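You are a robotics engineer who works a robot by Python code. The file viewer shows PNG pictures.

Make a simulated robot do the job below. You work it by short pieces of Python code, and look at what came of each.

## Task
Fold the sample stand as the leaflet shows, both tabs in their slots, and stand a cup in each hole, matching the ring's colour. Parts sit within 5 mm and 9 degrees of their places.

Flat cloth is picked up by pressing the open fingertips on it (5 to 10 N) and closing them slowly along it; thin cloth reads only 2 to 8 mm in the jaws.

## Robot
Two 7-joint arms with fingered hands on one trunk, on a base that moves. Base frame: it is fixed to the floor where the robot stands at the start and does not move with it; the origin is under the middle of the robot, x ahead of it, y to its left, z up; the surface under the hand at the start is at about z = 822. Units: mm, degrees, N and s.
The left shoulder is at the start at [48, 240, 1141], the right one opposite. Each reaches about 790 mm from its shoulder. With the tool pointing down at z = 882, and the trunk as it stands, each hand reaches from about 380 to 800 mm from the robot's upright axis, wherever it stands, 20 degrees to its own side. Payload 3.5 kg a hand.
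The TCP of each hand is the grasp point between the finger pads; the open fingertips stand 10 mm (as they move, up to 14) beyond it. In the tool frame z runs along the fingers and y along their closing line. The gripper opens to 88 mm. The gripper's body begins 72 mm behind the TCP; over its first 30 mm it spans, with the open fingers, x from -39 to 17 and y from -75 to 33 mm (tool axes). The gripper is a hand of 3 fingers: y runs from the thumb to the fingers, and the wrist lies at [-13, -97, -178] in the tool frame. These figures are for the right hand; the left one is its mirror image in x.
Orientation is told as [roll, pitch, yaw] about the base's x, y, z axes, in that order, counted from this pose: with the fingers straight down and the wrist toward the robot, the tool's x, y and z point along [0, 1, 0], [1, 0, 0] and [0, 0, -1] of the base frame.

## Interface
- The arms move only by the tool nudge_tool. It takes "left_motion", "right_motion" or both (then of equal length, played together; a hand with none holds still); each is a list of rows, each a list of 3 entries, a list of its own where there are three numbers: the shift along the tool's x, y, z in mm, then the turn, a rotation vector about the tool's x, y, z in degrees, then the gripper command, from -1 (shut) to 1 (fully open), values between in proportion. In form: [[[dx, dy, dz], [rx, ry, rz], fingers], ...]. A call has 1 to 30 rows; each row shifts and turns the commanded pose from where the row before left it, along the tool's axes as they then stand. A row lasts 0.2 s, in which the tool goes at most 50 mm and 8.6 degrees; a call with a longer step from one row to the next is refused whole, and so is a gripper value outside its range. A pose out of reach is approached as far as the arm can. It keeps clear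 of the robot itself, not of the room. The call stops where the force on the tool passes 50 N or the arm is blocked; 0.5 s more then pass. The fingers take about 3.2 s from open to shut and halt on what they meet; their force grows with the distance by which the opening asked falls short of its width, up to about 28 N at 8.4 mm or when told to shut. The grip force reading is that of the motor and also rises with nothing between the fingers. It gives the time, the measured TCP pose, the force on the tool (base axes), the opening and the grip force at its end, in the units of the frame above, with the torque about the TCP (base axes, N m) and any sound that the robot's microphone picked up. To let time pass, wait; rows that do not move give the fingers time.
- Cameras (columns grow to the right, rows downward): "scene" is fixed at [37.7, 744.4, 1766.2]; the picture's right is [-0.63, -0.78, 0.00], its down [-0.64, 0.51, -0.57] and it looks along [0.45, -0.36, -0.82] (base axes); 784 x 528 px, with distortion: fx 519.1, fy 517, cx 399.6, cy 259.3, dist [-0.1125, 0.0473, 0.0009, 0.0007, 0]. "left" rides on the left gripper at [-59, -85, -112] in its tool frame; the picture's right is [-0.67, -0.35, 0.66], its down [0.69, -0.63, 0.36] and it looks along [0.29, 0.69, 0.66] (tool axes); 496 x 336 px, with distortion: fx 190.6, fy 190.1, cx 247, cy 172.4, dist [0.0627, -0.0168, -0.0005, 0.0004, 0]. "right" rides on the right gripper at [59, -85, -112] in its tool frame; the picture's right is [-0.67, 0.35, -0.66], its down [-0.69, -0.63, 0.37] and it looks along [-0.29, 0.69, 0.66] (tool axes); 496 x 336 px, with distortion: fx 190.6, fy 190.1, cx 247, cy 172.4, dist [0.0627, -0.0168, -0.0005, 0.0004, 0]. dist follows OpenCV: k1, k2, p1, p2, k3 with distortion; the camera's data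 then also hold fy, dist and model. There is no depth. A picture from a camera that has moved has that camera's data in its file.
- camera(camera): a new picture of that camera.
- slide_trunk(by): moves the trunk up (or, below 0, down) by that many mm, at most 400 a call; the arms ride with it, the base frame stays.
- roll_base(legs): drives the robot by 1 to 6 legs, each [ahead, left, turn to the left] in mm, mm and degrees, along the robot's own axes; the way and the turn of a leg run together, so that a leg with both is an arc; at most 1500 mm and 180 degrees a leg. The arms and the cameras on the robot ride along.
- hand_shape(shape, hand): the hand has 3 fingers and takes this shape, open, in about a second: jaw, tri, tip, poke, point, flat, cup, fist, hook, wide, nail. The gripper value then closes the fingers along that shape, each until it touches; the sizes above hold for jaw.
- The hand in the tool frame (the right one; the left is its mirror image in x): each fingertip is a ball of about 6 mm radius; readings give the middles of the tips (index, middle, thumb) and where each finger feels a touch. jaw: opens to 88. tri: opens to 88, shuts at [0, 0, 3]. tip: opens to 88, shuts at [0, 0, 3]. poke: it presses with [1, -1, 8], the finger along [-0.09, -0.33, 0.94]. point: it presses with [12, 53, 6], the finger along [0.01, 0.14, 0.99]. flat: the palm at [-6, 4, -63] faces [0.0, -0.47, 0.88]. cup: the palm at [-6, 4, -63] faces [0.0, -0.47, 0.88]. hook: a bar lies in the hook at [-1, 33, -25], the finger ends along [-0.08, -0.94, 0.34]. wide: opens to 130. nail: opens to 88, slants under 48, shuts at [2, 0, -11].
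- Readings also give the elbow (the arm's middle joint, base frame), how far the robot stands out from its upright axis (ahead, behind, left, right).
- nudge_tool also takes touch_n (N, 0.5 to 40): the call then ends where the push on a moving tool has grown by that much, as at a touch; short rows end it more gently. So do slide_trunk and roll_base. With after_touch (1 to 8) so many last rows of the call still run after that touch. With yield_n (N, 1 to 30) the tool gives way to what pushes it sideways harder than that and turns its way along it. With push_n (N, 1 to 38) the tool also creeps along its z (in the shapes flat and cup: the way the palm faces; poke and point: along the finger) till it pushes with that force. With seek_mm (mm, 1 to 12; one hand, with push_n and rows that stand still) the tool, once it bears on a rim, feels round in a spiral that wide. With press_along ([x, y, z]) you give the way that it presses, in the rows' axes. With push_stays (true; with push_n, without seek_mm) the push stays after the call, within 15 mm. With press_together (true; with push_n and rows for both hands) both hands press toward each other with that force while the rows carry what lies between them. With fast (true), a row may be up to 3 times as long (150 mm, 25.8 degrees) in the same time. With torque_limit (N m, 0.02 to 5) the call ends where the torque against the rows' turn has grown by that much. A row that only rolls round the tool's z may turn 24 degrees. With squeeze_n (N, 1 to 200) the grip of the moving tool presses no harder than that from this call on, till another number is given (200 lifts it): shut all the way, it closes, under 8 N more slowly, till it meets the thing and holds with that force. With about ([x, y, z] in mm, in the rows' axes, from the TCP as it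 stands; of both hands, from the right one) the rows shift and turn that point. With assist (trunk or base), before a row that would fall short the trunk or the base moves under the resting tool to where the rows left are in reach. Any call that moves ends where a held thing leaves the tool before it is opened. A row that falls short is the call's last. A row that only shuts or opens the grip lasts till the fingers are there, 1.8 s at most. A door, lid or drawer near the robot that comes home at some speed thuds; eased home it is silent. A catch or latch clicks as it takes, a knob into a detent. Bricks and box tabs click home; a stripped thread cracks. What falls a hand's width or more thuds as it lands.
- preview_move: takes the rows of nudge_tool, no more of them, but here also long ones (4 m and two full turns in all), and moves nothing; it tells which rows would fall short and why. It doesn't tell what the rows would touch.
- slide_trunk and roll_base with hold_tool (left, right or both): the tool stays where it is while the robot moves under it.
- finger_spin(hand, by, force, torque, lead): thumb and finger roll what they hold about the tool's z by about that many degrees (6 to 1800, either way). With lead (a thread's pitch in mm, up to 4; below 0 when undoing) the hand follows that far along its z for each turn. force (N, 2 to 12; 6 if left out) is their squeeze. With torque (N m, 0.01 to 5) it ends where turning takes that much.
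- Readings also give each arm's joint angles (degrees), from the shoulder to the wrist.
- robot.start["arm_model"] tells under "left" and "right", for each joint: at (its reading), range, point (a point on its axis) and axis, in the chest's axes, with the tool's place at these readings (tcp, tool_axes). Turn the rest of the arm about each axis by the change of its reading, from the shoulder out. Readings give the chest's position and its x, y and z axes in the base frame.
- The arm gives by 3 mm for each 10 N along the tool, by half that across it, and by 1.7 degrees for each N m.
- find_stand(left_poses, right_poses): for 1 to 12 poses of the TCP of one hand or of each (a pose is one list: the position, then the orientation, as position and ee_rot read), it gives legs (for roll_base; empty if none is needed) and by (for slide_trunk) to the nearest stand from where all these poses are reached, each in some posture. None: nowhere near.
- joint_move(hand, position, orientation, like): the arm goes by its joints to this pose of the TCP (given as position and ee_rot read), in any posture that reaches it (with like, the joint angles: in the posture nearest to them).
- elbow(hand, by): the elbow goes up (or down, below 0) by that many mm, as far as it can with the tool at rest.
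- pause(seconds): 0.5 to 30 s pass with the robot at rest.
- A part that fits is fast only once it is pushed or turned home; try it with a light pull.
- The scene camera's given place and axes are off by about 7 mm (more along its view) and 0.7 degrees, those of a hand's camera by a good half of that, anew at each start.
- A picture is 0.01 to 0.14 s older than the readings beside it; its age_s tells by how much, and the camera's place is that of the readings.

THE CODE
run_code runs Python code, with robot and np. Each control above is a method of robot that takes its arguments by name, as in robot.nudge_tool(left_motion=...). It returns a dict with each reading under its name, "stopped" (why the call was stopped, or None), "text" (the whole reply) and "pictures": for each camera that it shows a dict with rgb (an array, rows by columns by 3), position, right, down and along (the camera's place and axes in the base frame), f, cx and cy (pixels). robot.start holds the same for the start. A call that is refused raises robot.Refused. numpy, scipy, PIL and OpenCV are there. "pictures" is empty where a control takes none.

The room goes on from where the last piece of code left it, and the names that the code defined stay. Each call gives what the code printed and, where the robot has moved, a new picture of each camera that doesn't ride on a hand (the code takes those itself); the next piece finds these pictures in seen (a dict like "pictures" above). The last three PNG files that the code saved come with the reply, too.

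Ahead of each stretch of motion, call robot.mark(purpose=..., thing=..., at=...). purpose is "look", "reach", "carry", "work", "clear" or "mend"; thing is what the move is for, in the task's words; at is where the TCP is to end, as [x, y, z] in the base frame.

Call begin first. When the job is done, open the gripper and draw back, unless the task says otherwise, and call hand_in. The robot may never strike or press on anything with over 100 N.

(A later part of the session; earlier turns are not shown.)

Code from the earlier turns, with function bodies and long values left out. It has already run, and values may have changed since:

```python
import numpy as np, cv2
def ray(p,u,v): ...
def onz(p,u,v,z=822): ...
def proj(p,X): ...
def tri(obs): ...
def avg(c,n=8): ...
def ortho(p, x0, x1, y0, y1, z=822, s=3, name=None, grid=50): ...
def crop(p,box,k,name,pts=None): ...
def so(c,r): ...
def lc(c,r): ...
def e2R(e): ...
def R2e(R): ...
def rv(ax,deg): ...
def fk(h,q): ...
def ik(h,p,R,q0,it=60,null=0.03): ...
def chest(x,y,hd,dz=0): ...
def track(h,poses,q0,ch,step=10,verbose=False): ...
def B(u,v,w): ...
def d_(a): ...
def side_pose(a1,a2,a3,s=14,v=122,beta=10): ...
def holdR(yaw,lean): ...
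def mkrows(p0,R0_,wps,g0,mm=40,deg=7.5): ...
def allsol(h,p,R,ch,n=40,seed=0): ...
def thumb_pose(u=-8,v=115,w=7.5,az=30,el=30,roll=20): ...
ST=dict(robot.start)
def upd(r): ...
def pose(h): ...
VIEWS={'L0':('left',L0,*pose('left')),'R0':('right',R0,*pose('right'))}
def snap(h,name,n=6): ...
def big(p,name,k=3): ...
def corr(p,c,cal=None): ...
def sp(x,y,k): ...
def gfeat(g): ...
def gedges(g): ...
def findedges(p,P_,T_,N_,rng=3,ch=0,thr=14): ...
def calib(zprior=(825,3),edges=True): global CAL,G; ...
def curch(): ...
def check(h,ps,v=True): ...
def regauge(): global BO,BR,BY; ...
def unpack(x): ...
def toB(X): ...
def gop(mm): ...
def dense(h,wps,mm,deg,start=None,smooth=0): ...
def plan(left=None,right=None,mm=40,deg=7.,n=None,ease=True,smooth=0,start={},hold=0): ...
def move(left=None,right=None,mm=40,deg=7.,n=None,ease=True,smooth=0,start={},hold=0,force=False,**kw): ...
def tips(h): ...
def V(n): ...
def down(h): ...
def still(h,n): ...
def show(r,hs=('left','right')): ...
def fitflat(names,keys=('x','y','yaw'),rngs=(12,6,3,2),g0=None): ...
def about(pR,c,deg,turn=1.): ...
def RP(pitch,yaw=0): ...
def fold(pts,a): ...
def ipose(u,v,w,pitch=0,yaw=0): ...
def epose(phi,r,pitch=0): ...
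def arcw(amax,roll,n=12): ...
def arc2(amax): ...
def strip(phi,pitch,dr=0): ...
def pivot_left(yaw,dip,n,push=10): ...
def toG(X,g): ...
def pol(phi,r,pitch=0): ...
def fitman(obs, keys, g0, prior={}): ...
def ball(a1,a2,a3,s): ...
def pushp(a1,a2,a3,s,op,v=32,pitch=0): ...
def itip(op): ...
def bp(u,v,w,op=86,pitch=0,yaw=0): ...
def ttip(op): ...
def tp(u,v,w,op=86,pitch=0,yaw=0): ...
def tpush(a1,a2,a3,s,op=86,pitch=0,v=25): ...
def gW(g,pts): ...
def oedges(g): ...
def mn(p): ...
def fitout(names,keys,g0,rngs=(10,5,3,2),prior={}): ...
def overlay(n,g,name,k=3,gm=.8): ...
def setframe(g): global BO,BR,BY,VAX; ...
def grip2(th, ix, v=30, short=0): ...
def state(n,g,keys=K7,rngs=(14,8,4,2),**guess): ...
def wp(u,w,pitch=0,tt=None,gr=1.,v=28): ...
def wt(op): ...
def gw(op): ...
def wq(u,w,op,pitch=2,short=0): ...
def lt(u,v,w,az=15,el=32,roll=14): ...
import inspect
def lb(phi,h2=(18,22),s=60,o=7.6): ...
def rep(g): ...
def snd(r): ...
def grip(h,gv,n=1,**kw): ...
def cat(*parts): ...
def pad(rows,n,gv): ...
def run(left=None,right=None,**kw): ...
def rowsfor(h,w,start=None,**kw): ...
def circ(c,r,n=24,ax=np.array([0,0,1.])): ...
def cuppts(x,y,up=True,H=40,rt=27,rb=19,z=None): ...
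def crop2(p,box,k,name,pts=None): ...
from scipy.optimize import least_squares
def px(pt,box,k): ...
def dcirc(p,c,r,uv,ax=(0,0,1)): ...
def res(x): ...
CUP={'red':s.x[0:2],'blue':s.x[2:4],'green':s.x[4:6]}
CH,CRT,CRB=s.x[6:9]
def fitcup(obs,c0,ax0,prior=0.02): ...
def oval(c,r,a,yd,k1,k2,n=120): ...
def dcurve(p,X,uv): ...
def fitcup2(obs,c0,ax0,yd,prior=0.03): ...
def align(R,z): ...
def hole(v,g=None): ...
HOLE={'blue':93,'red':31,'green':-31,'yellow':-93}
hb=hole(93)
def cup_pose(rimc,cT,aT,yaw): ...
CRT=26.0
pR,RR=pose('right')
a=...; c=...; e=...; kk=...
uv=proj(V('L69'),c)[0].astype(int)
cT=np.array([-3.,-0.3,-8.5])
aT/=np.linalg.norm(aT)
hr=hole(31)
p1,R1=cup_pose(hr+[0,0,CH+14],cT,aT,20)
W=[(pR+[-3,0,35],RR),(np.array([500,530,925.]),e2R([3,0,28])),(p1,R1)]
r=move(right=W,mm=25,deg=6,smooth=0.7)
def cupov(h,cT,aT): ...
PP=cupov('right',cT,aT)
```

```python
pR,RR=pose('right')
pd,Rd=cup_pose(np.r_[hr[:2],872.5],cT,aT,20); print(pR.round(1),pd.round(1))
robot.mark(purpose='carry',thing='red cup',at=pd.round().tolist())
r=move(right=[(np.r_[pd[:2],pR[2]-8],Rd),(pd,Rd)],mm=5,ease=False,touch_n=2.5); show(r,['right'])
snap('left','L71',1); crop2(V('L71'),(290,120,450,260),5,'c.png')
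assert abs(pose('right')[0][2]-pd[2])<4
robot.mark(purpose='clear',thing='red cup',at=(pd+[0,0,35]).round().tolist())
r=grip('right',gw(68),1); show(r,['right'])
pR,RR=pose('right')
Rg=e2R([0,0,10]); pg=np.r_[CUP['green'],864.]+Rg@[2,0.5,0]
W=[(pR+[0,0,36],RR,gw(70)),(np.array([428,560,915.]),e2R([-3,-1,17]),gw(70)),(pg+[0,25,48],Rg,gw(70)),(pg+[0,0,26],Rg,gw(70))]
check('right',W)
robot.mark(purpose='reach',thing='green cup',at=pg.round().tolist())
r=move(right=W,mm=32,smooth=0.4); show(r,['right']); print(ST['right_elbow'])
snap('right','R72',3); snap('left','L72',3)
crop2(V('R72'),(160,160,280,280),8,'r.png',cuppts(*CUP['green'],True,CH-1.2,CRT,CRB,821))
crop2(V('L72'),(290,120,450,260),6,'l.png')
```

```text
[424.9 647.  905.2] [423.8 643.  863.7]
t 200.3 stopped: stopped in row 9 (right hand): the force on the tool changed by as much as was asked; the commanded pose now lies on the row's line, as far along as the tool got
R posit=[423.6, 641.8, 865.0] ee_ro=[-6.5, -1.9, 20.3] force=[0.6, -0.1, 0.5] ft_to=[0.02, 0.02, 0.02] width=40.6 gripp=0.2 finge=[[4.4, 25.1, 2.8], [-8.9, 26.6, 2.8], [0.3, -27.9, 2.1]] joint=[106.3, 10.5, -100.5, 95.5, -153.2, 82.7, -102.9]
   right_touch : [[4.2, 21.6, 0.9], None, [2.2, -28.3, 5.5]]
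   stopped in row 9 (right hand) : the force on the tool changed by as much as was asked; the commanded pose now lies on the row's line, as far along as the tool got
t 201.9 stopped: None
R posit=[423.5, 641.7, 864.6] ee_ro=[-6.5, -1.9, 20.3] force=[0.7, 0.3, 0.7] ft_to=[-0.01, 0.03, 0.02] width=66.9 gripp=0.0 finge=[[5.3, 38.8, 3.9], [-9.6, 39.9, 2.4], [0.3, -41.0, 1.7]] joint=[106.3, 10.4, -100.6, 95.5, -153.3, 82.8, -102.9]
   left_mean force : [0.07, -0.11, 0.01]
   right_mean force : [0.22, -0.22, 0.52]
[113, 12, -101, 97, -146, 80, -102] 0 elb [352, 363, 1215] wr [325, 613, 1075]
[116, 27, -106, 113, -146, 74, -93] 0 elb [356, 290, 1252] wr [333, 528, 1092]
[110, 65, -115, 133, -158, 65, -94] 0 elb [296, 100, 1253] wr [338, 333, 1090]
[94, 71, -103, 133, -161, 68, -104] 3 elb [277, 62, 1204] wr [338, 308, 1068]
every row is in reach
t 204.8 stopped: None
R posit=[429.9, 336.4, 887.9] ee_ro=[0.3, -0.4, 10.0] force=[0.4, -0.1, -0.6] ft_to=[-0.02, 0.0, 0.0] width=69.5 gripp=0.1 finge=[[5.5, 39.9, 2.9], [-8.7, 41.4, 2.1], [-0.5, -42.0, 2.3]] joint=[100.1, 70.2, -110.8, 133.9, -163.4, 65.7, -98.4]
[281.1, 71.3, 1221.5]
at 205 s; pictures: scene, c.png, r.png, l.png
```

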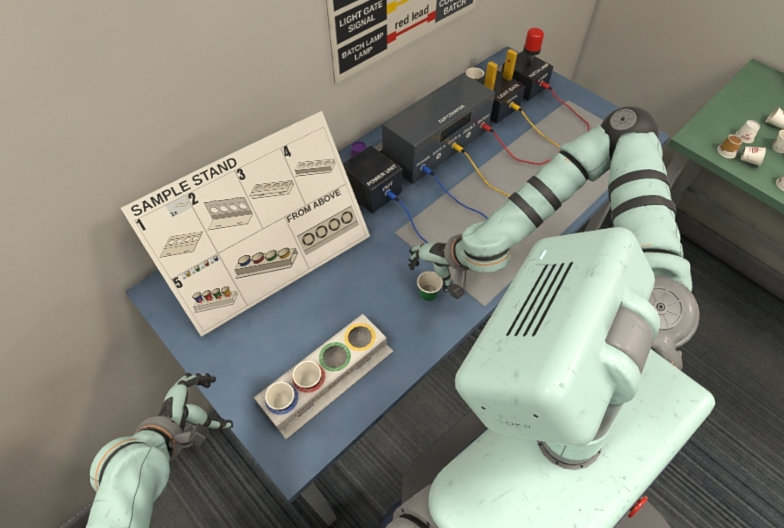

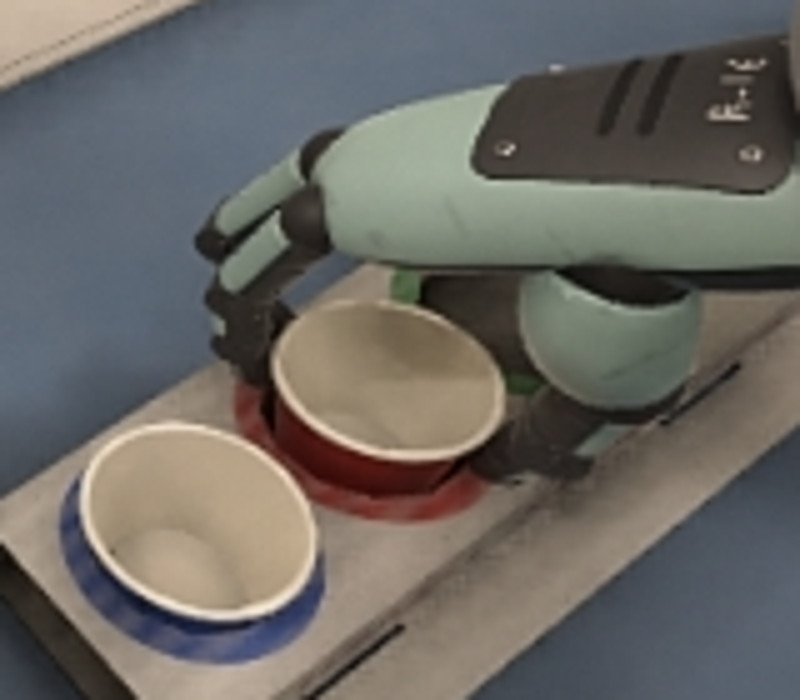

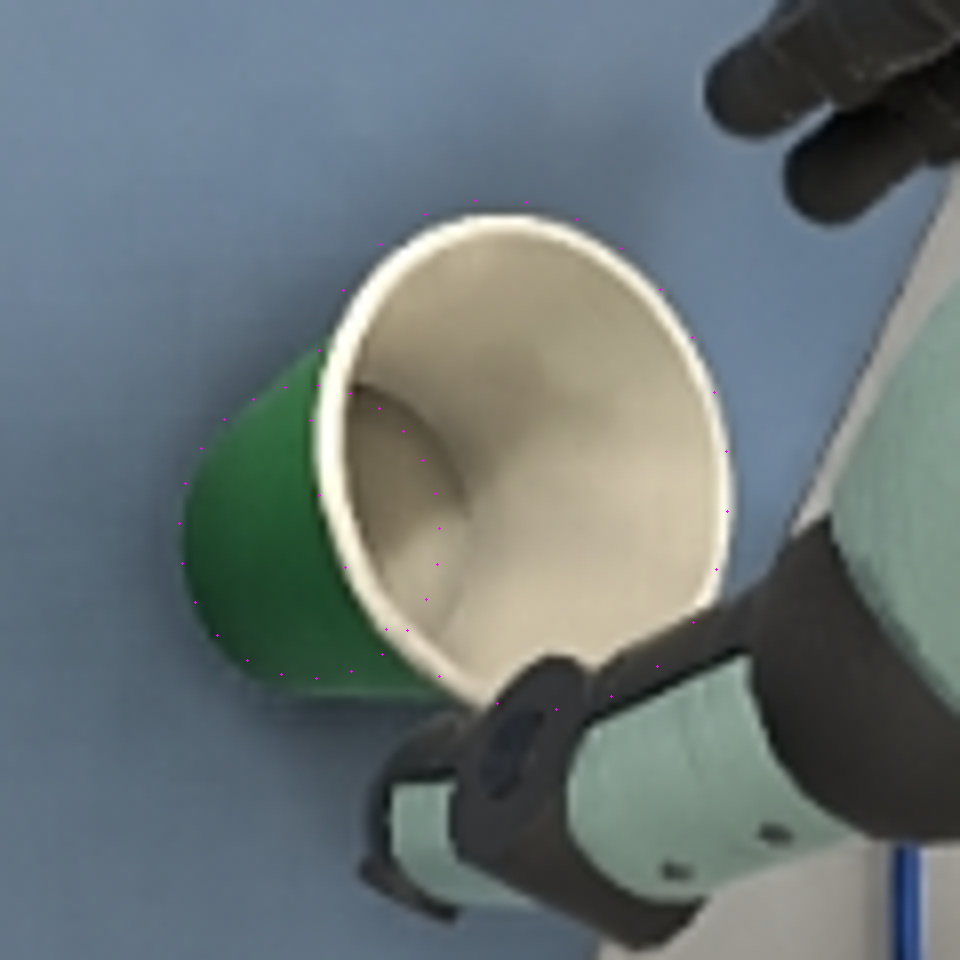

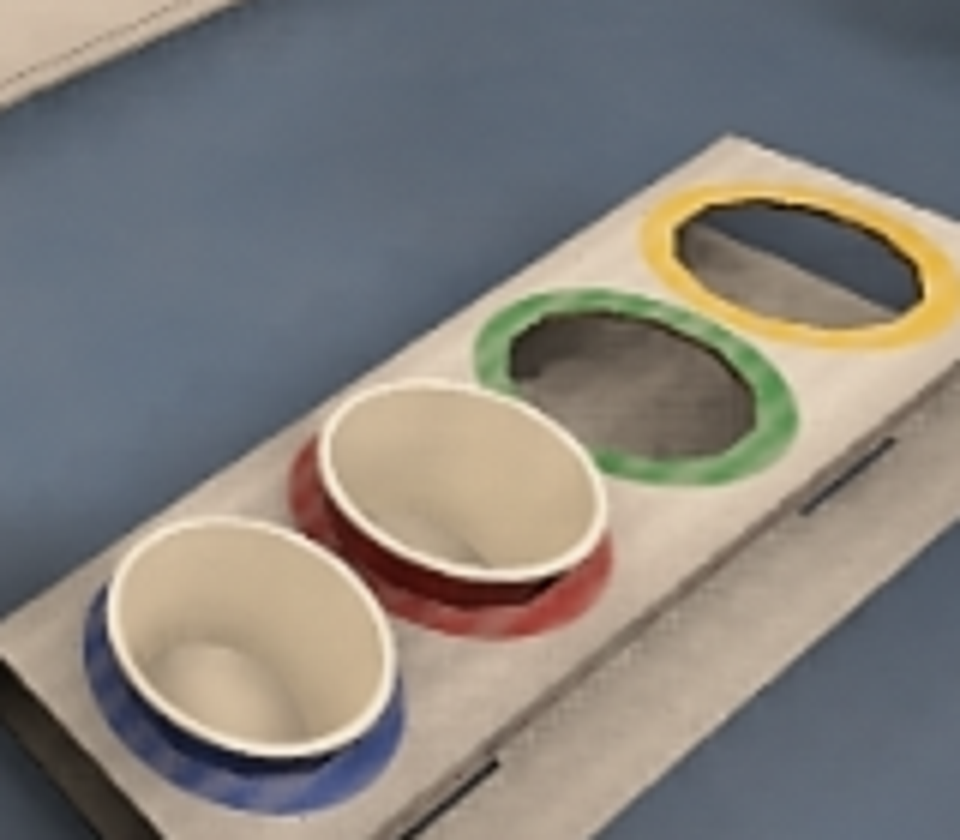

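```python
pR,RR=pose('right')
def fitstanding(obs,xy0,z=821.):
    def f(x):
        out=[]
        for n,box,k,rim,bot in obs:
            p=V(n)
            if rim: out+=dcirc(p,[x[0],x[1],x[2]+CH-1.2],CRT,[px(q,box,k) for q in rim])
            if bot: out+=dcirc(p,[x[0],x[1],x[2]],CRB,[px(q,box,k) for q in bot])
        return np.array(out+[(x[2]-z)*0.7])
    s=least_squares(f,np.r_[xy0,z],jac=lambda x:np.stack([(f(x+e*.2)-f(x-e*.2))/.4 for e in np.eye(3)],1))
    return s.x,np.abs(s.fun).mean()
xg,e=fitstanding([('R72',(160,160),8,[(314,440),(335,330),(400,240),(500,211),(610,247),(700,350),(735,500),(345,580),(440,690)],[(182,545),(200,460),(215,640),(290,690)])],CUP['green'])
print(xg.round(1),e)
Rg=e2R([0,0,18]); pg=np.r_[xg[:2],865.5]+Rg@[1.5,0.5,0]
robot.mark(purpose='reach',thing='green cup',at=pg.round().tolist())
r=move(right=[(pg,Rg,gw(62))],mm=8); show(r,['right']); print(pg.round(1))
r=grip('right',gw(40),1,squeeze_n=1.5); show(r,['right'])
snap('right','R73',2)
crop2(V('R73'),(160,160,280,280),8,'r.png',cuppts(*xg[:2],True,CH-1.2,CRT,CRB,821))
```

```text
[429.6 334.  821.4] 0.1781441058871422
t 206.1 stopped: None
R posit=[430.4, 334.3, 866.2] ee_ro=[-0.2, 0.2, 17.9] force=[-0.6, 0.6, 0.3] ft_to=[0.0, 0.01, 0.01] width=61.5 gripp=0.0 finge=[[4.7, 37.0, 3.4], [-8.9, 37.7, 3.0], [-0.4, -36.6, 1.4]] joint=[94.9, 70.9, -109.8, 131.4, -164.4, 58.1, -104.0]
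[429.6 335.6 865.5]
t 207.1 stopped: None
R posit=[430.5, 334.3, 866.4] ee_ro=[-0.2, 0.2, 17.8] force=[0.4, -0.6, 0.4] ft_to=[0.02, 0.0, 0.02] width=46.0 gripp=1.9 finge=[[4.7, 27.9, 4.1], [-8.2, 27.8, 3.0], [0.7, -31.1, 2.2]] joint=[95.0, 70.9, -109.9, 131.4, -164.4, 58.1, -104.0]
   left_mean force : [-0.15, 0.17, 0.14]
   right_mean force : [0.15, 0.05, -0.09]
   right_touch : [[4.3, 23.7, 1.1], [-7.8, 21.4, 2.9], [-0.8, -24.6, 1.8]]
at 207 s; pictures: scene, r.png
```

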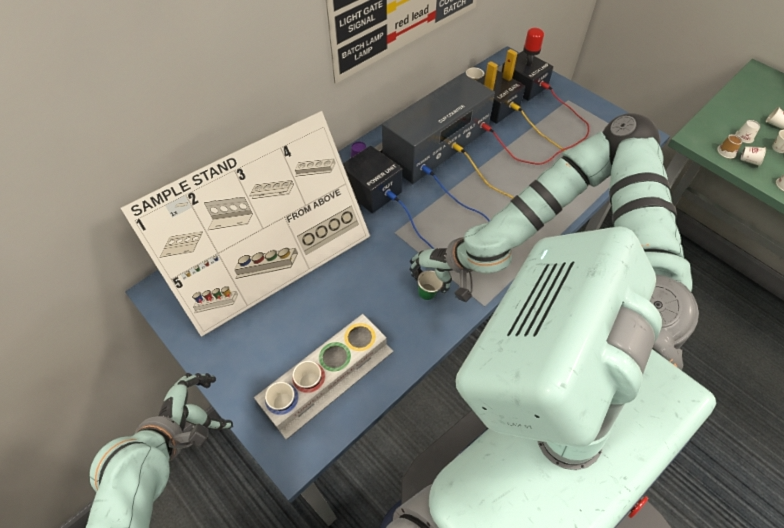

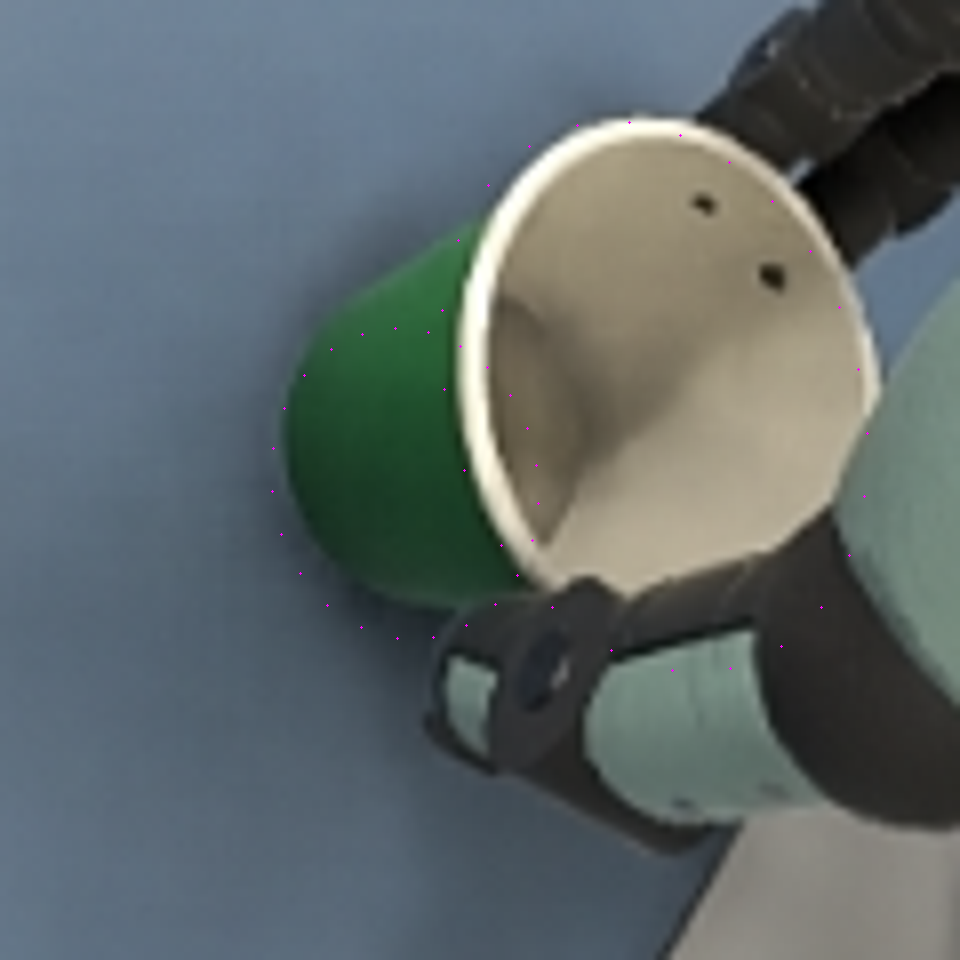

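```python
pR,RR=pose('right')
c,a,kk,e=fitcup2([('R73',(160,160),8,[(456,370),(478,240),(550,148),(645,115),(750,150),(835,245),(878,370),(480,510),(535,590)],[(282,430),(300,355),(300,510),(360,580),(440,607)])],pR+RR@[-1,0,-4],[0,0,1],RR[:,1],prior=0.1)
cT=RR.T@(c-pR); aT=RR.T@a; print(cT.round(1),aT.round(3),kk.round(1),e)
hg=hole(-31)+[-2,0,0]
p1,R1=cup_pose(hg+[0,0,CH+14],cT,aT,15)
W=[(pR+[0,4,40],RR),(np.array([426,440,922.]),e2R([0,0,17])),(p1,R1)]
check('right',W); print(R2e(R1))
robot.mark(purpose='carry',thing='green cup',at=(p1-[0,0,42]).round().tolist())
r=move(right=W,mm=25,deg=6,smooth=0.7); show(r,['right'])
snap('right','R74',3); snap('left','L74',3)
PP=cupov('right',cT,aT)
crop2(V('R74'),(100,130,290,300),6,'r.png',PP); crop2(V('L74'),(320,100,470,240),7,'l.png',PP)
```

```text
[-1.5 -1.6 -4. ] [-0.07 -0.09 -0.99] [ 3.6 -0.2] 0.29170947856031504
[99, 74, -106, 133, -155, 60, -110] 0 elb [268, 57, 1223] wr [343, 297, 1085]
[104, 54, -101, 129, -155, 74, -103] 0 elb [331, 141, 1224] wr [337, 400, 1100]
[113, 23, -101, 105, -137, 77, -102] 0 elb [360, 307, 1234] wr [347, 560, 1097]
every row is in reach
[-3.99  5.18 14.82]
t 210.3 stopped: None
R posit=[422.5, 582.6, 913.0] ee_ro=[-3.6, 5.3, 15.2] force=[0.2, -0.4, -0.3] ft_to=[0.0, -0.02, 0.04] width=41.1 gripp=1.0 finge=[[6.2, 26.9, 4.4], [-9.3, 25.7, 4.1], [-0.4, -29.3, 2.2]] joint=[110.3, 24.0, -97.6, 105.9, -140.8, 81.6, -104.6]
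   right_touch : [None, None, [-0.6, -22.5, 0.7]]
at 210 s; pictures: scene, r.png, l.png
```

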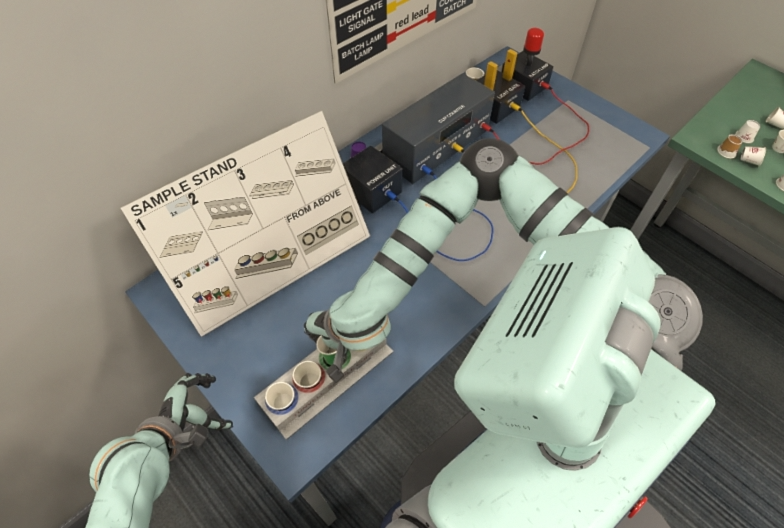

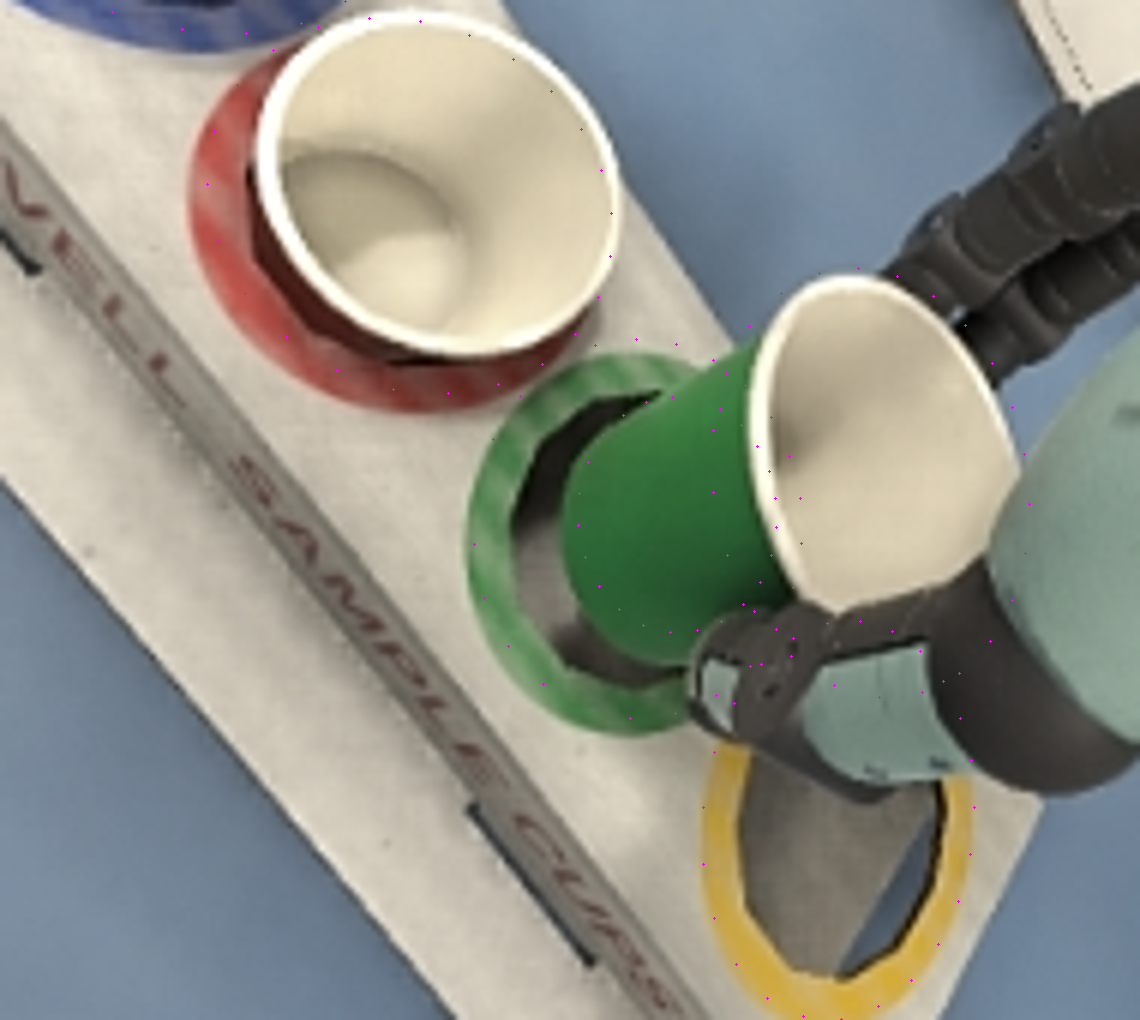

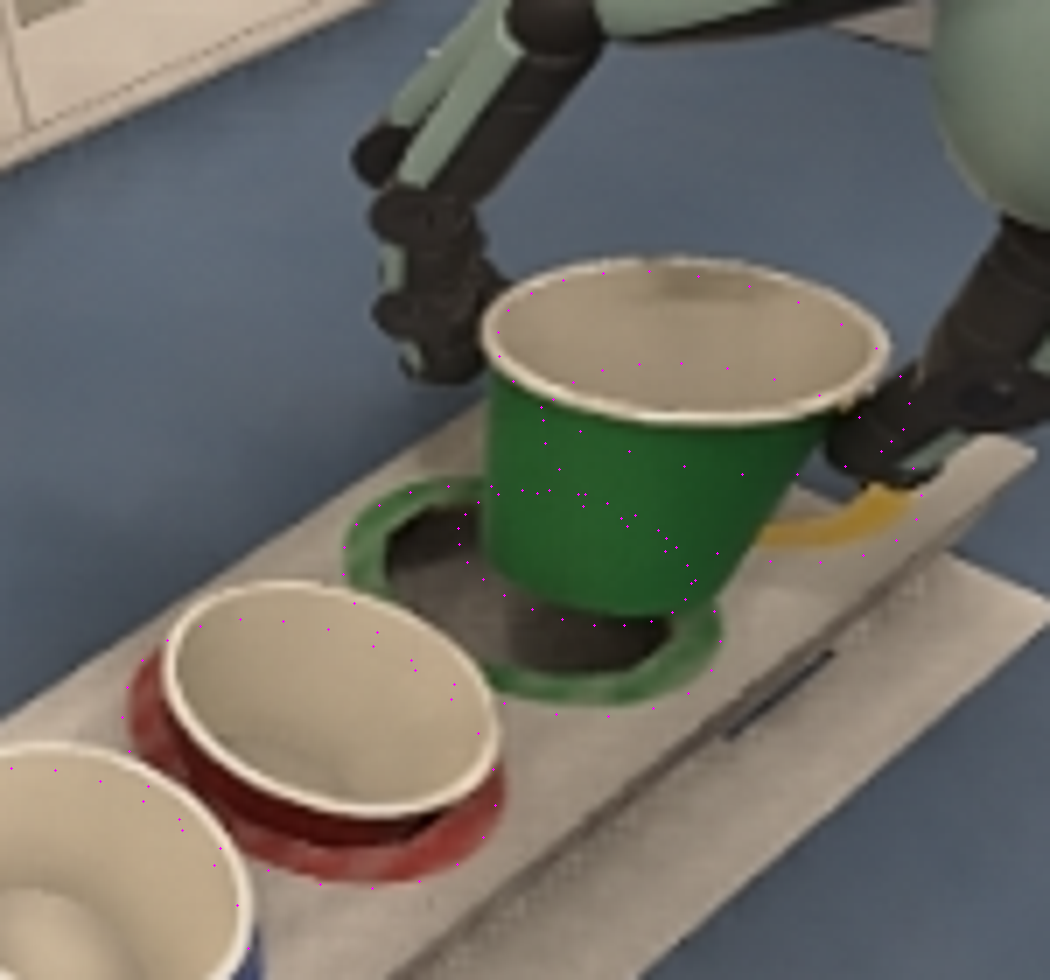

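```python
pR,RR=pose('right')
bR,bL=(100,130),(320,100)
c,a,kk,e=fitcup2([('R74',bR,6,[(747,420),(762,335),(800,288),(848,273),(920,305),(985,380),(1018,460),(760,520),(795,590)],[(561,535),(580,465),(578,600),(620,648),(670,665)]),
 ('L74',bL,7,[(480,330),(530,281),(600,260),(690,255),(800,278),(870,315),(891,350),(840,405),(700,425),(570,402)],[(490,560),(545,597),(630,616),(700,603)])],pR+RR@[-2,0,-7],[0,0,1],RR[:,1],prior=0.05)
cT=RR.T@(c-pR); aT=RR.T@a; print(cT.round(1),aT.round(3),kk.round(1),e)
def fitring(obs,c0):
    f=lambda x:np.array(sum([dcirc(V(n),x,30.3,[px(q,box,k) for q in pts]) for n,box,k,pts in obs],[])+[0.1*(x[2]-c0[2])])
    s=least_squares(f,c0,jac=lambda x:np.stack([(f(x+e*.2)-f(x-e*.2))/.4 for e in np.eye(3)],1)); return s.x,np.abs(s.fun).mean()
hg,e2_=fitring([('R74',bR,6,[(464,545),(490,435),(550,372),(625,351),(690,366),(490,640),(550,710),(625,737),(685,722)]),('L74',bL,7,[(342,550),(375,500),(460,476),(721,632),(680,685),(590,705),(510,697)])],hole(-31))
print(hg.round(1),e2_,hole(-31).round(1))
assert e<0.9 and e2_<0.9
pd,Rd=cup_pose(np.r_[hg[:2],hg[2]+21],cT,aT,15); print(pR.round(1),pd.round(1),R2e(Rd))
robot.mark(purpose='carry',thing='green cup',at=pd.round().tolist())
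r=move(right=[(np.r_[pd[:2],pR[2]-10],Rd),(pd,Rd)],mm=5,deg=3,ease=False,touch_n=2.5); show(r,['right'])
snap('left','L75',1); crop2(V('L75'),(320,100,470,240),6,'c.png')
```

```text
[-6.1  0.7 -3.7] [-0.14  0.06 -0.99] [12.8 -1.5] 1.2594401588915758
[425.  577.7 852.3] 1.1631494825688988 [425.8 578.9 852.8]
Traceback (most recent call last):
  File "code95", line 11, in <module>
    assert e<0.9 and e2_<0.9
           ^^^^^^^^^^^^^^^^^
AssertionError
at 210 s; pictures: none, as the robot has not moved
```

```python
def fitboth(obs,c0,h0,yd,ax0=np.array([0,0,1.])):
    e1=np.cross(ax0,yd); e1/=np.linalg.norm(e1); e2=np.cross(ax0,e1)
    def un(x):
        a=ax0+e1*x[3]/57.3+e2*x[4]/57.3; return np.array(c0)+x[:3],a/np.linalg.norm(a)
    def f(x):
        c,a=un(x); out=list(np.r_[[.05]*5,.2,.2,.05,.05,1,.05,.05]*x)
        for i,(n,box,k,rim,bot,ring) in enumerate(obs):
            p=V(n); o=x[10:12]*i; U=lambda L:[px(q,box,k)+o for q in L]
            out+=dcurve(p,oval(c-1.2*a,CRT,a,yd,x[5]/100,x[6]/100),U(rim))+dcurve(p,oval(c-CH*a,CRB,a,yd,x[5]/100,x[6]/100),U(bot))+dcirc(p,h0+x[7:10],30.3,U(ring))
        return np.array(out)
    s=least_squares(f,np.zeros(12),jac=lambda x:np.stack([(f(x+e*.2)-f(x-e*.2))/.4 for e in np.eye(12)],1))
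    return (*un(s.x),h0+s.x[7:10],s.x[[5,6,10,11]],np.abs(s.fun[12:]).mean())
c,a,hg,kk,e=fitboth([('R74',bR,6,[(747,420),(762,335),(800,288),(848,273),(920,305),(985,380),(1018,460),(760,520),(795,590)],[(561,535),(580,465),(578,600),(620,648),(670,665)],[(464,545),(490,435),(550,372),(625,351),(690,366),(490,640),(550,710),(625,737),(685,722)]),
 ('L74',bL,7,[(480,330),(530,281),(600,260),(690,255),(800,278),(870,315),(891,350),(840,405),(700,425),(570,402)],[(490,560),(545,597),(630,616),(700,603)],[(342,550),(375,500),(460,476),(721,632),(680,685),(590,705),(510,697)])],pR+RR@[-2,0,-7],hole(-31),RR[:,1])
cT=RR.T@(c-pR); aT=RR.T@a; print(cT.round(1),aT.round(3),hg.round(1),kk.round(1),e)
assert e<0.7
pd,Rd=cup_pose(np.r_[hg[:2],hg[2]+21],cT,aT,15); pd[2]=max(pd[2],865.5); print(pR.round(1),pd.round(1),R2e(Rd))
robot.mark(purpose='carry',thing='green cup',at=pd.round().tolist())
r=move(right=[(np.r_[pd[:2],pR[2]-10],Rd),(pd,Rd)],mm=5,deg=3,ease=False,touch_n=2.5); show(r,['right'])
snap('left','L75',1); crop2(V('L75'),(320,100,470,240),6,'c.png')
```

```text
[-2.8 -0.4 -4.9] [-0.11  0.07 -0.99] [423.5 578.2 852.5] [ 1.4 -3.5  2.1  2.7] 0.2929735053673592
[422.5 582.6 913. ] [423.7 580.5 868.3] [-6.49 -3.95 15.22]
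t 213.4 stopped: stopped in row 11 (right hand): the force on the tool changed by as much as was asked; the commanded pose now lies on the row's line, as far along as the tool got
R posit=[424.2, 579.6, 865.3] ee_ro=[-6.5, -3.8, 15.1] force=[1.1, -0.5, 1.9] ft_to=[0.02, 0.04, 0.02] width=39.2 gripp=0.7 finge=[[4.9, 24.9, 4.3], [-10.1, 25.5, 4.1], [0.1, -28.6, 3.3]] joint=[111.1, 17.4, -108.1, 107.2, -155.2, 82.6, -89.8]
   right_touch : [[4.2, 21.0, 0.1], [-7.8, 19.7, 2.9], [2.6, -27.7, 6.3]]
   stopped in row 11 (right hand) : the force on the tool changed by as much as was asked; the commanded pose now lies on the row's line, as far along as the tool got
at 213 s; pictures: scene, c.png
```

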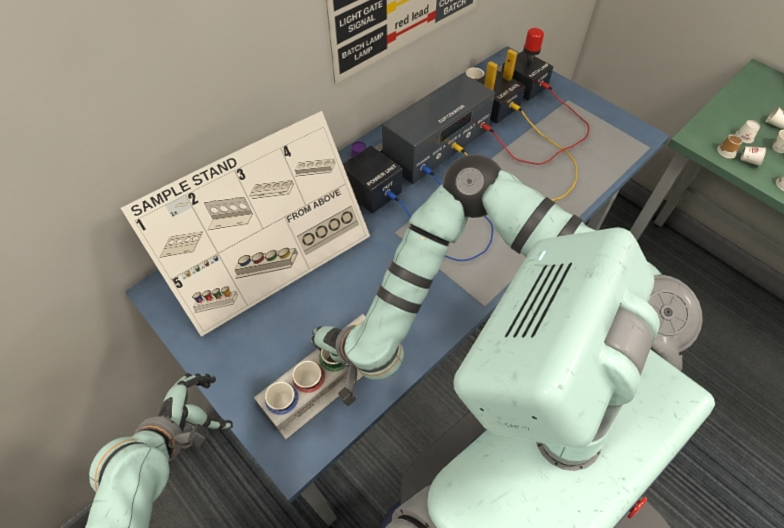

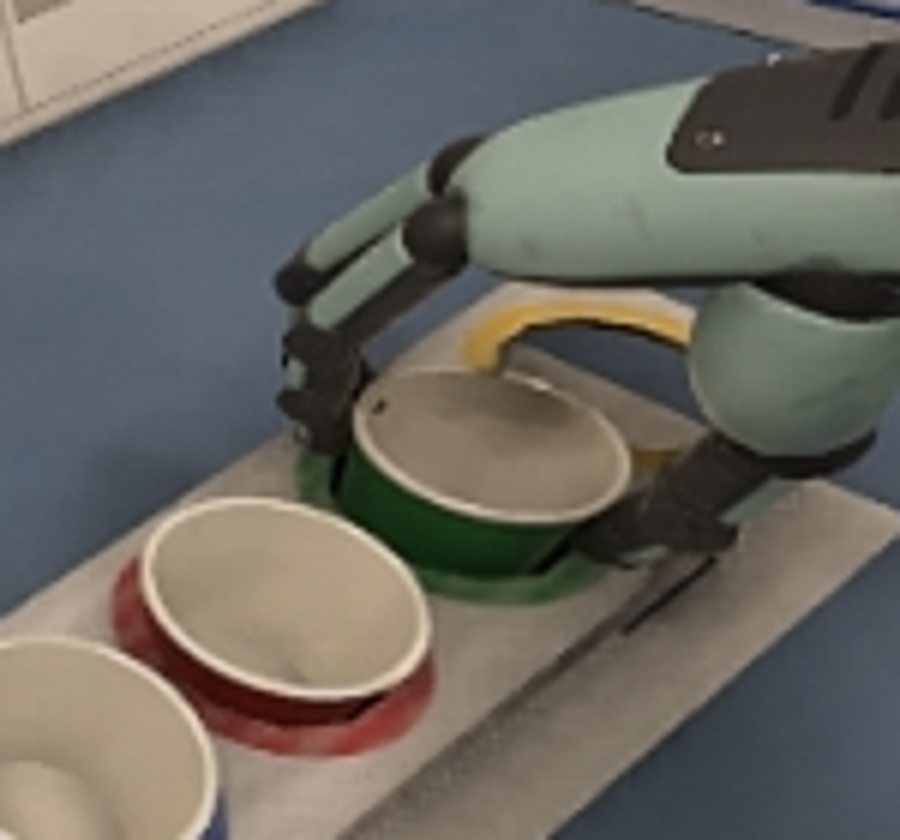

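```python
pR,RR=pose('right')
robot.mark(purpose='clear',thing='green cup',at=(pR+[0,0,3]).round().tolist())
r=run(right=[[list(RR.T@[0,0,1.5]),[0,0,0],gw(50)],[list(RR.T@[0,0,1.]),[0,0,0],gw(60)],[[0,0,0],[0,0,0],gw(68)]]); show(r,['right'])
Y=np.array([900,-240,850.])
for n,v_ in VIEWS.items():
    if v_ is None or v_[0]=='scene': continue
    p=V(n); d=Y-p['position']; uv=proj(p,Y)[0]
    if d@p['along']>0.5*np.linalg.norm(d) and 0<uv[0]<496 and 0<uv[1]<336 and p['position'][1]<500: print(n,p['position'].round(),uv.round())
VIEWS['S76']=('scene',avg('scene',10),None,None)
crop2(V('S76'),(430,20,570,140),8,'s.png')
crop2(V('R0'),(0,0,496,336),3,'r.png',[Y])
crop2(V('L0'),(0,0,496,336),3,'l.png',[Y])
```

```text
t 214.7 stopped: None
R posit=[424.1, 578.5, 868.6] ee_ro=[-6.4, -3.9, 14.9] force=[-0.4, -0.9, 0.8] ft_to=[-0.03, 0.0, 0.0] width=69.7 gripp=0.1 finge=[[5.0, 40.5, 3.7], [-9.4, 39.7, 4.2], [0.2, -41.0, 3.4]] joint=[111.4, 17.7, -108.0, 107.6, -155.0, 82.7, -89.9]
R0 [ 261.   81. 1172.] [305. 156.]
R72 [339. 377. 995.] [422. 257.]
R73 [333. 364. 974.] [448. 296.]
at 215 s; pictures: scene, s.png, r.png, l.png
```

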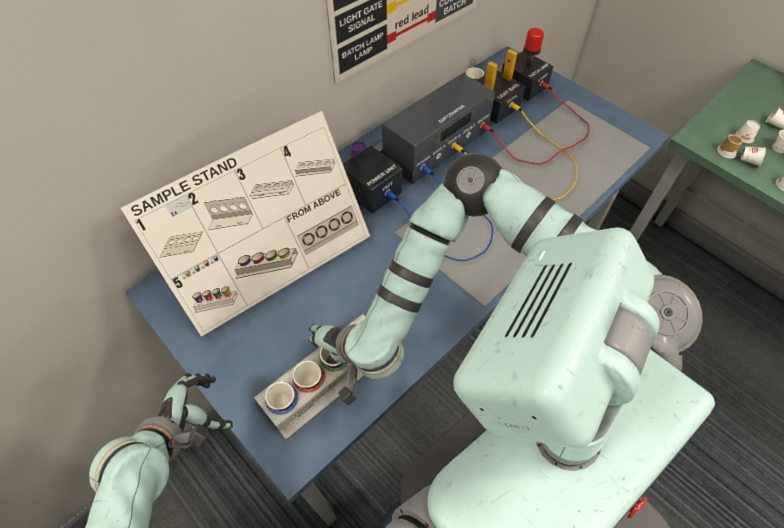

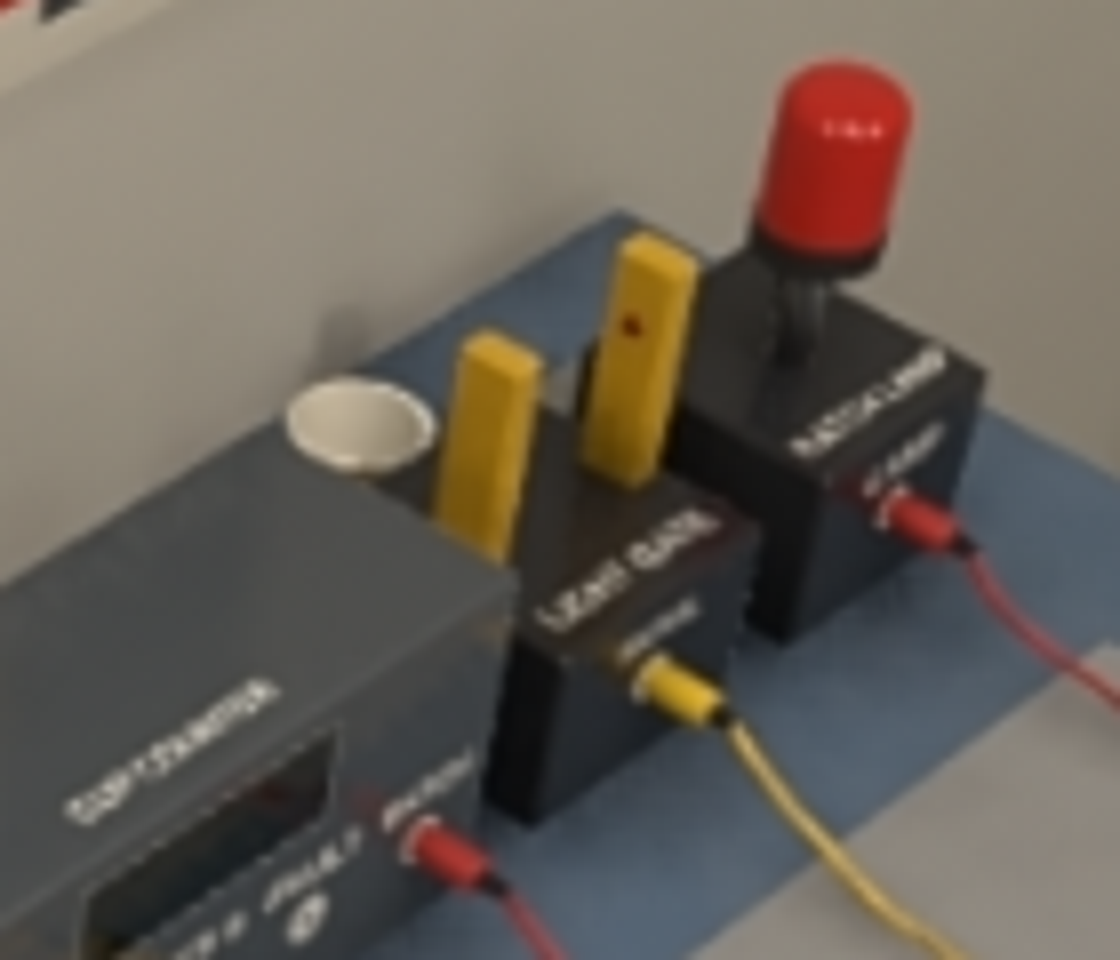

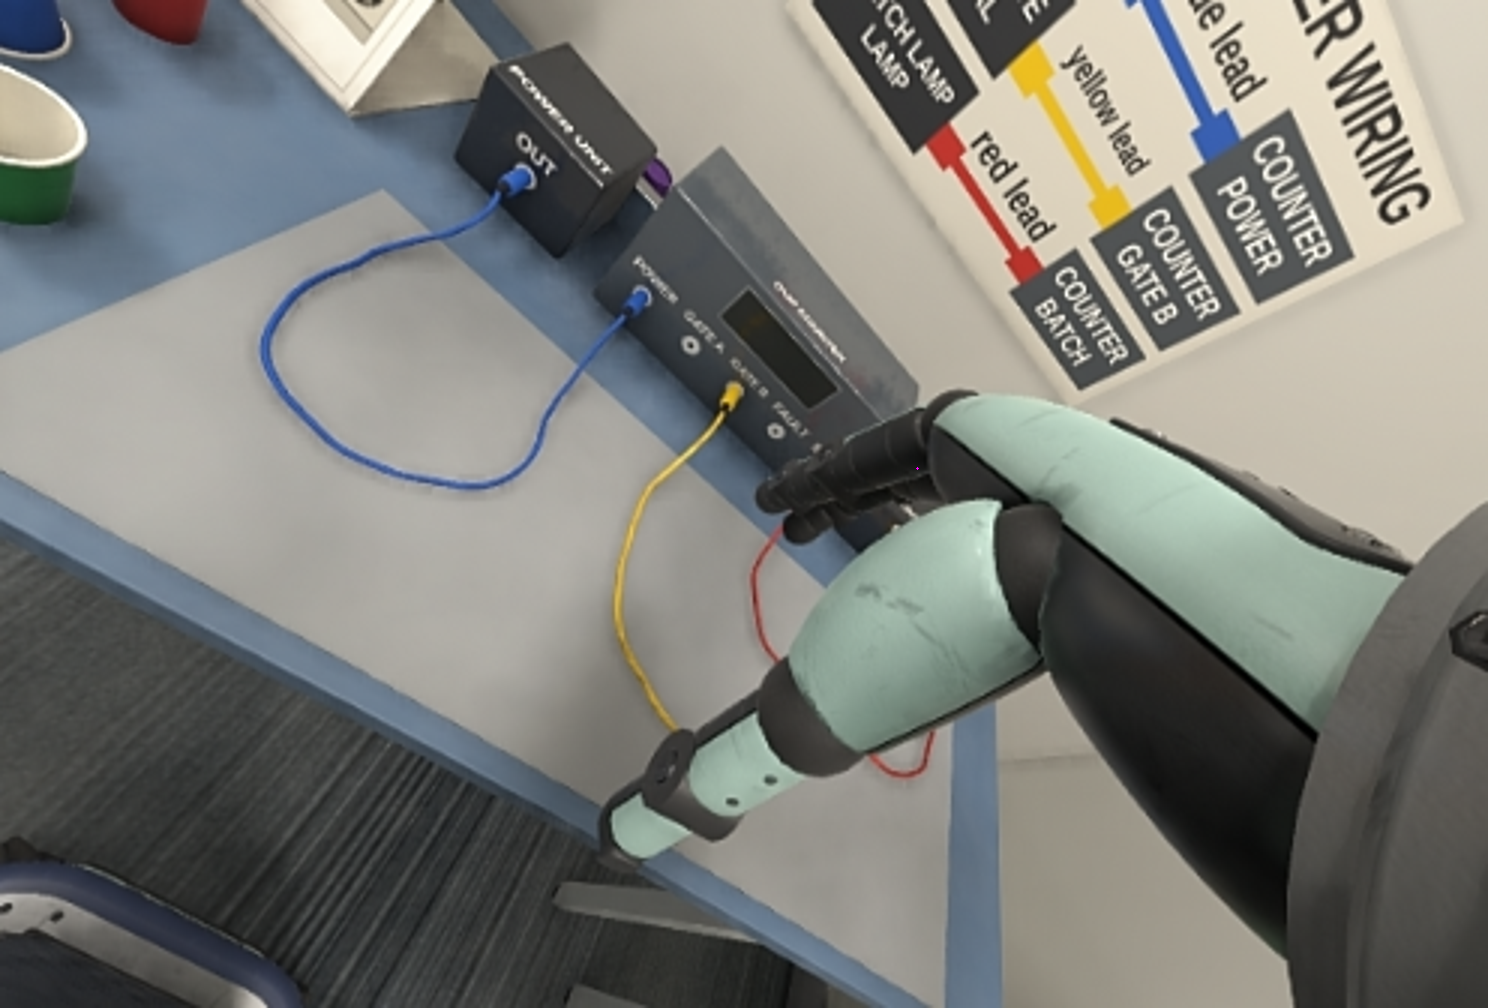

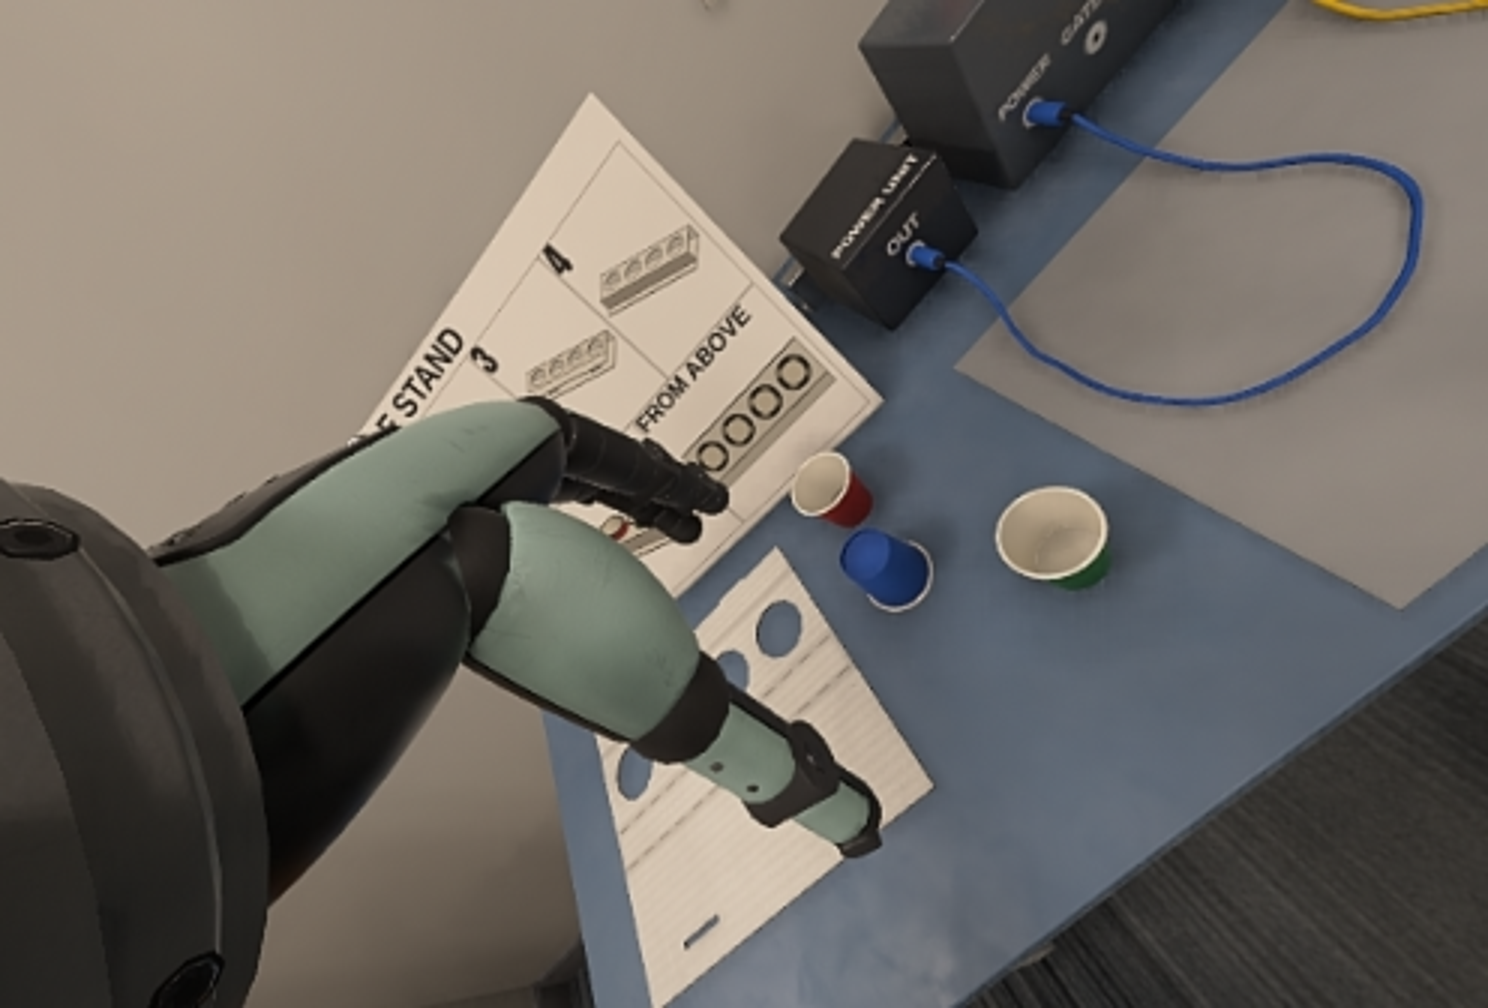

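```python
S=V('S76'); bx=(430,20)
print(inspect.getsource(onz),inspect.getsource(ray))
def sz(pt,z,p=S,box=bx,k=8): return onz(p,*px(pt,box,k),z)
def height(pt,xy,p=S,box=bx,k=8):
    zs=np.arange(820,1100,.5); d=[np.linalg.norm(sz(pt,z,p,box,k)[:2]-xy[:2]) for z in zs]; return zs[np.argmin(d)],min(d)
print('cup',sz((361,425),868).round())
b=sz((530,828),821); hz=height((562,660),b); print('gate FL',b.round(),hz); hz=hz[0]
print('gate FR',sz((757,528),hz).round(),'BR',sz((545,400),hz).round())
pb_=sz((622,470),hz); hp=height((660,255),pb_); print('post R',pb_.round(),hp,'post L',sz((500,355),hp[0]).round())
print('post L corners',[sz(q,hp[0]).round() for q in [(460,345),(487,328),(543,362),(517,380)]])
b=sz((468,850),821); hc=height((517,578),b); print('counter FR',b.round(),hc,'BR',sz((272,425),hc[0]).round())
b=sz((785,645),821); hl=height((820,480),b); lb_=sz((795,360),hl[0]); print('lamp FL',b.round(),hl,lb_.round(),height((845,100),lb_))
print('back edge',sz((370,362),821).round(),sz((618,209),821).round())
big(S,'s.png',2)
print('green table',onz(S,*sp(1338,276,2),821).round(),onz(S,*sp(1505,120,2),821).round(),onz(S,*sp(1566,405,2),821).round())
for Pp in [[[900,-240,866,0,0,-20],[900,-240,1030,0,0,-20]],[[900,-240,866,0,0,-50],[900,-240,1030,0,0,-50]]]:
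    print(robot.find_stand(right_poses=Pp)['text'])
```

```text
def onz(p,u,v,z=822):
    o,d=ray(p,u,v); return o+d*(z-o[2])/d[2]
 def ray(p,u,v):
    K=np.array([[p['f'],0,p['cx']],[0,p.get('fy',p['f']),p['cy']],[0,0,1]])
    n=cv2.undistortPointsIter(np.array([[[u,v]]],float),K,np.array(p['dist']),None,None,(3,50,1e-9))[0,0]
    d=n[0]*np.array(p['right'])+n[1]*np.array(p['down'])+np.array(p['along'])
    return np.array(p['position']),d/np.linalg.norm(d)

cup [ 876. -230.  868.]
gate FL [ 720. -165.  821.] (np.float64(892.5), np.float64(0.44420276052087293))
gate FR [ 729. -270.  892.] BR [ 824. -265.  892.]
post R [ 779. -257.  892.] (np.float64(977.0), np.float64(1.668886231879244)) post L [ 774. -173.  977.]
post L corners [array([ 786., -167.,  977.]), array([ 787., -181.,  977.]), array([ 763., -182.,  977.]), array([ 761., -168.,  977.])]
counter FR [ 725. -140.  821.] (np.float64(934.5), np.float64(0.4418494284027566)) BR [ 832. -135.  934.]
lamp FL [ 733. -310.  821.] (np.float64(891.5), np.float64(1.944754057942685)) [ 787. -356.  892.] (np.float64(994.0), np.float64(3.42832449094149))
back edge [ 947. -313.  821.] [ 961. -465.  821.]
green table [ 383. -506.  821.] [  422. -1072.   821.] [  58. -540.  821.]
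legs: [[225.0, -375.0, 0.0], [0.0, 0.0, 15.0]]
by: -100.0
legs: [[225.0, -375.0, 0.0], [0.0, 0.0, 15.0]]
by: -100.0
at 215 s; pictures: scene, s.png
```

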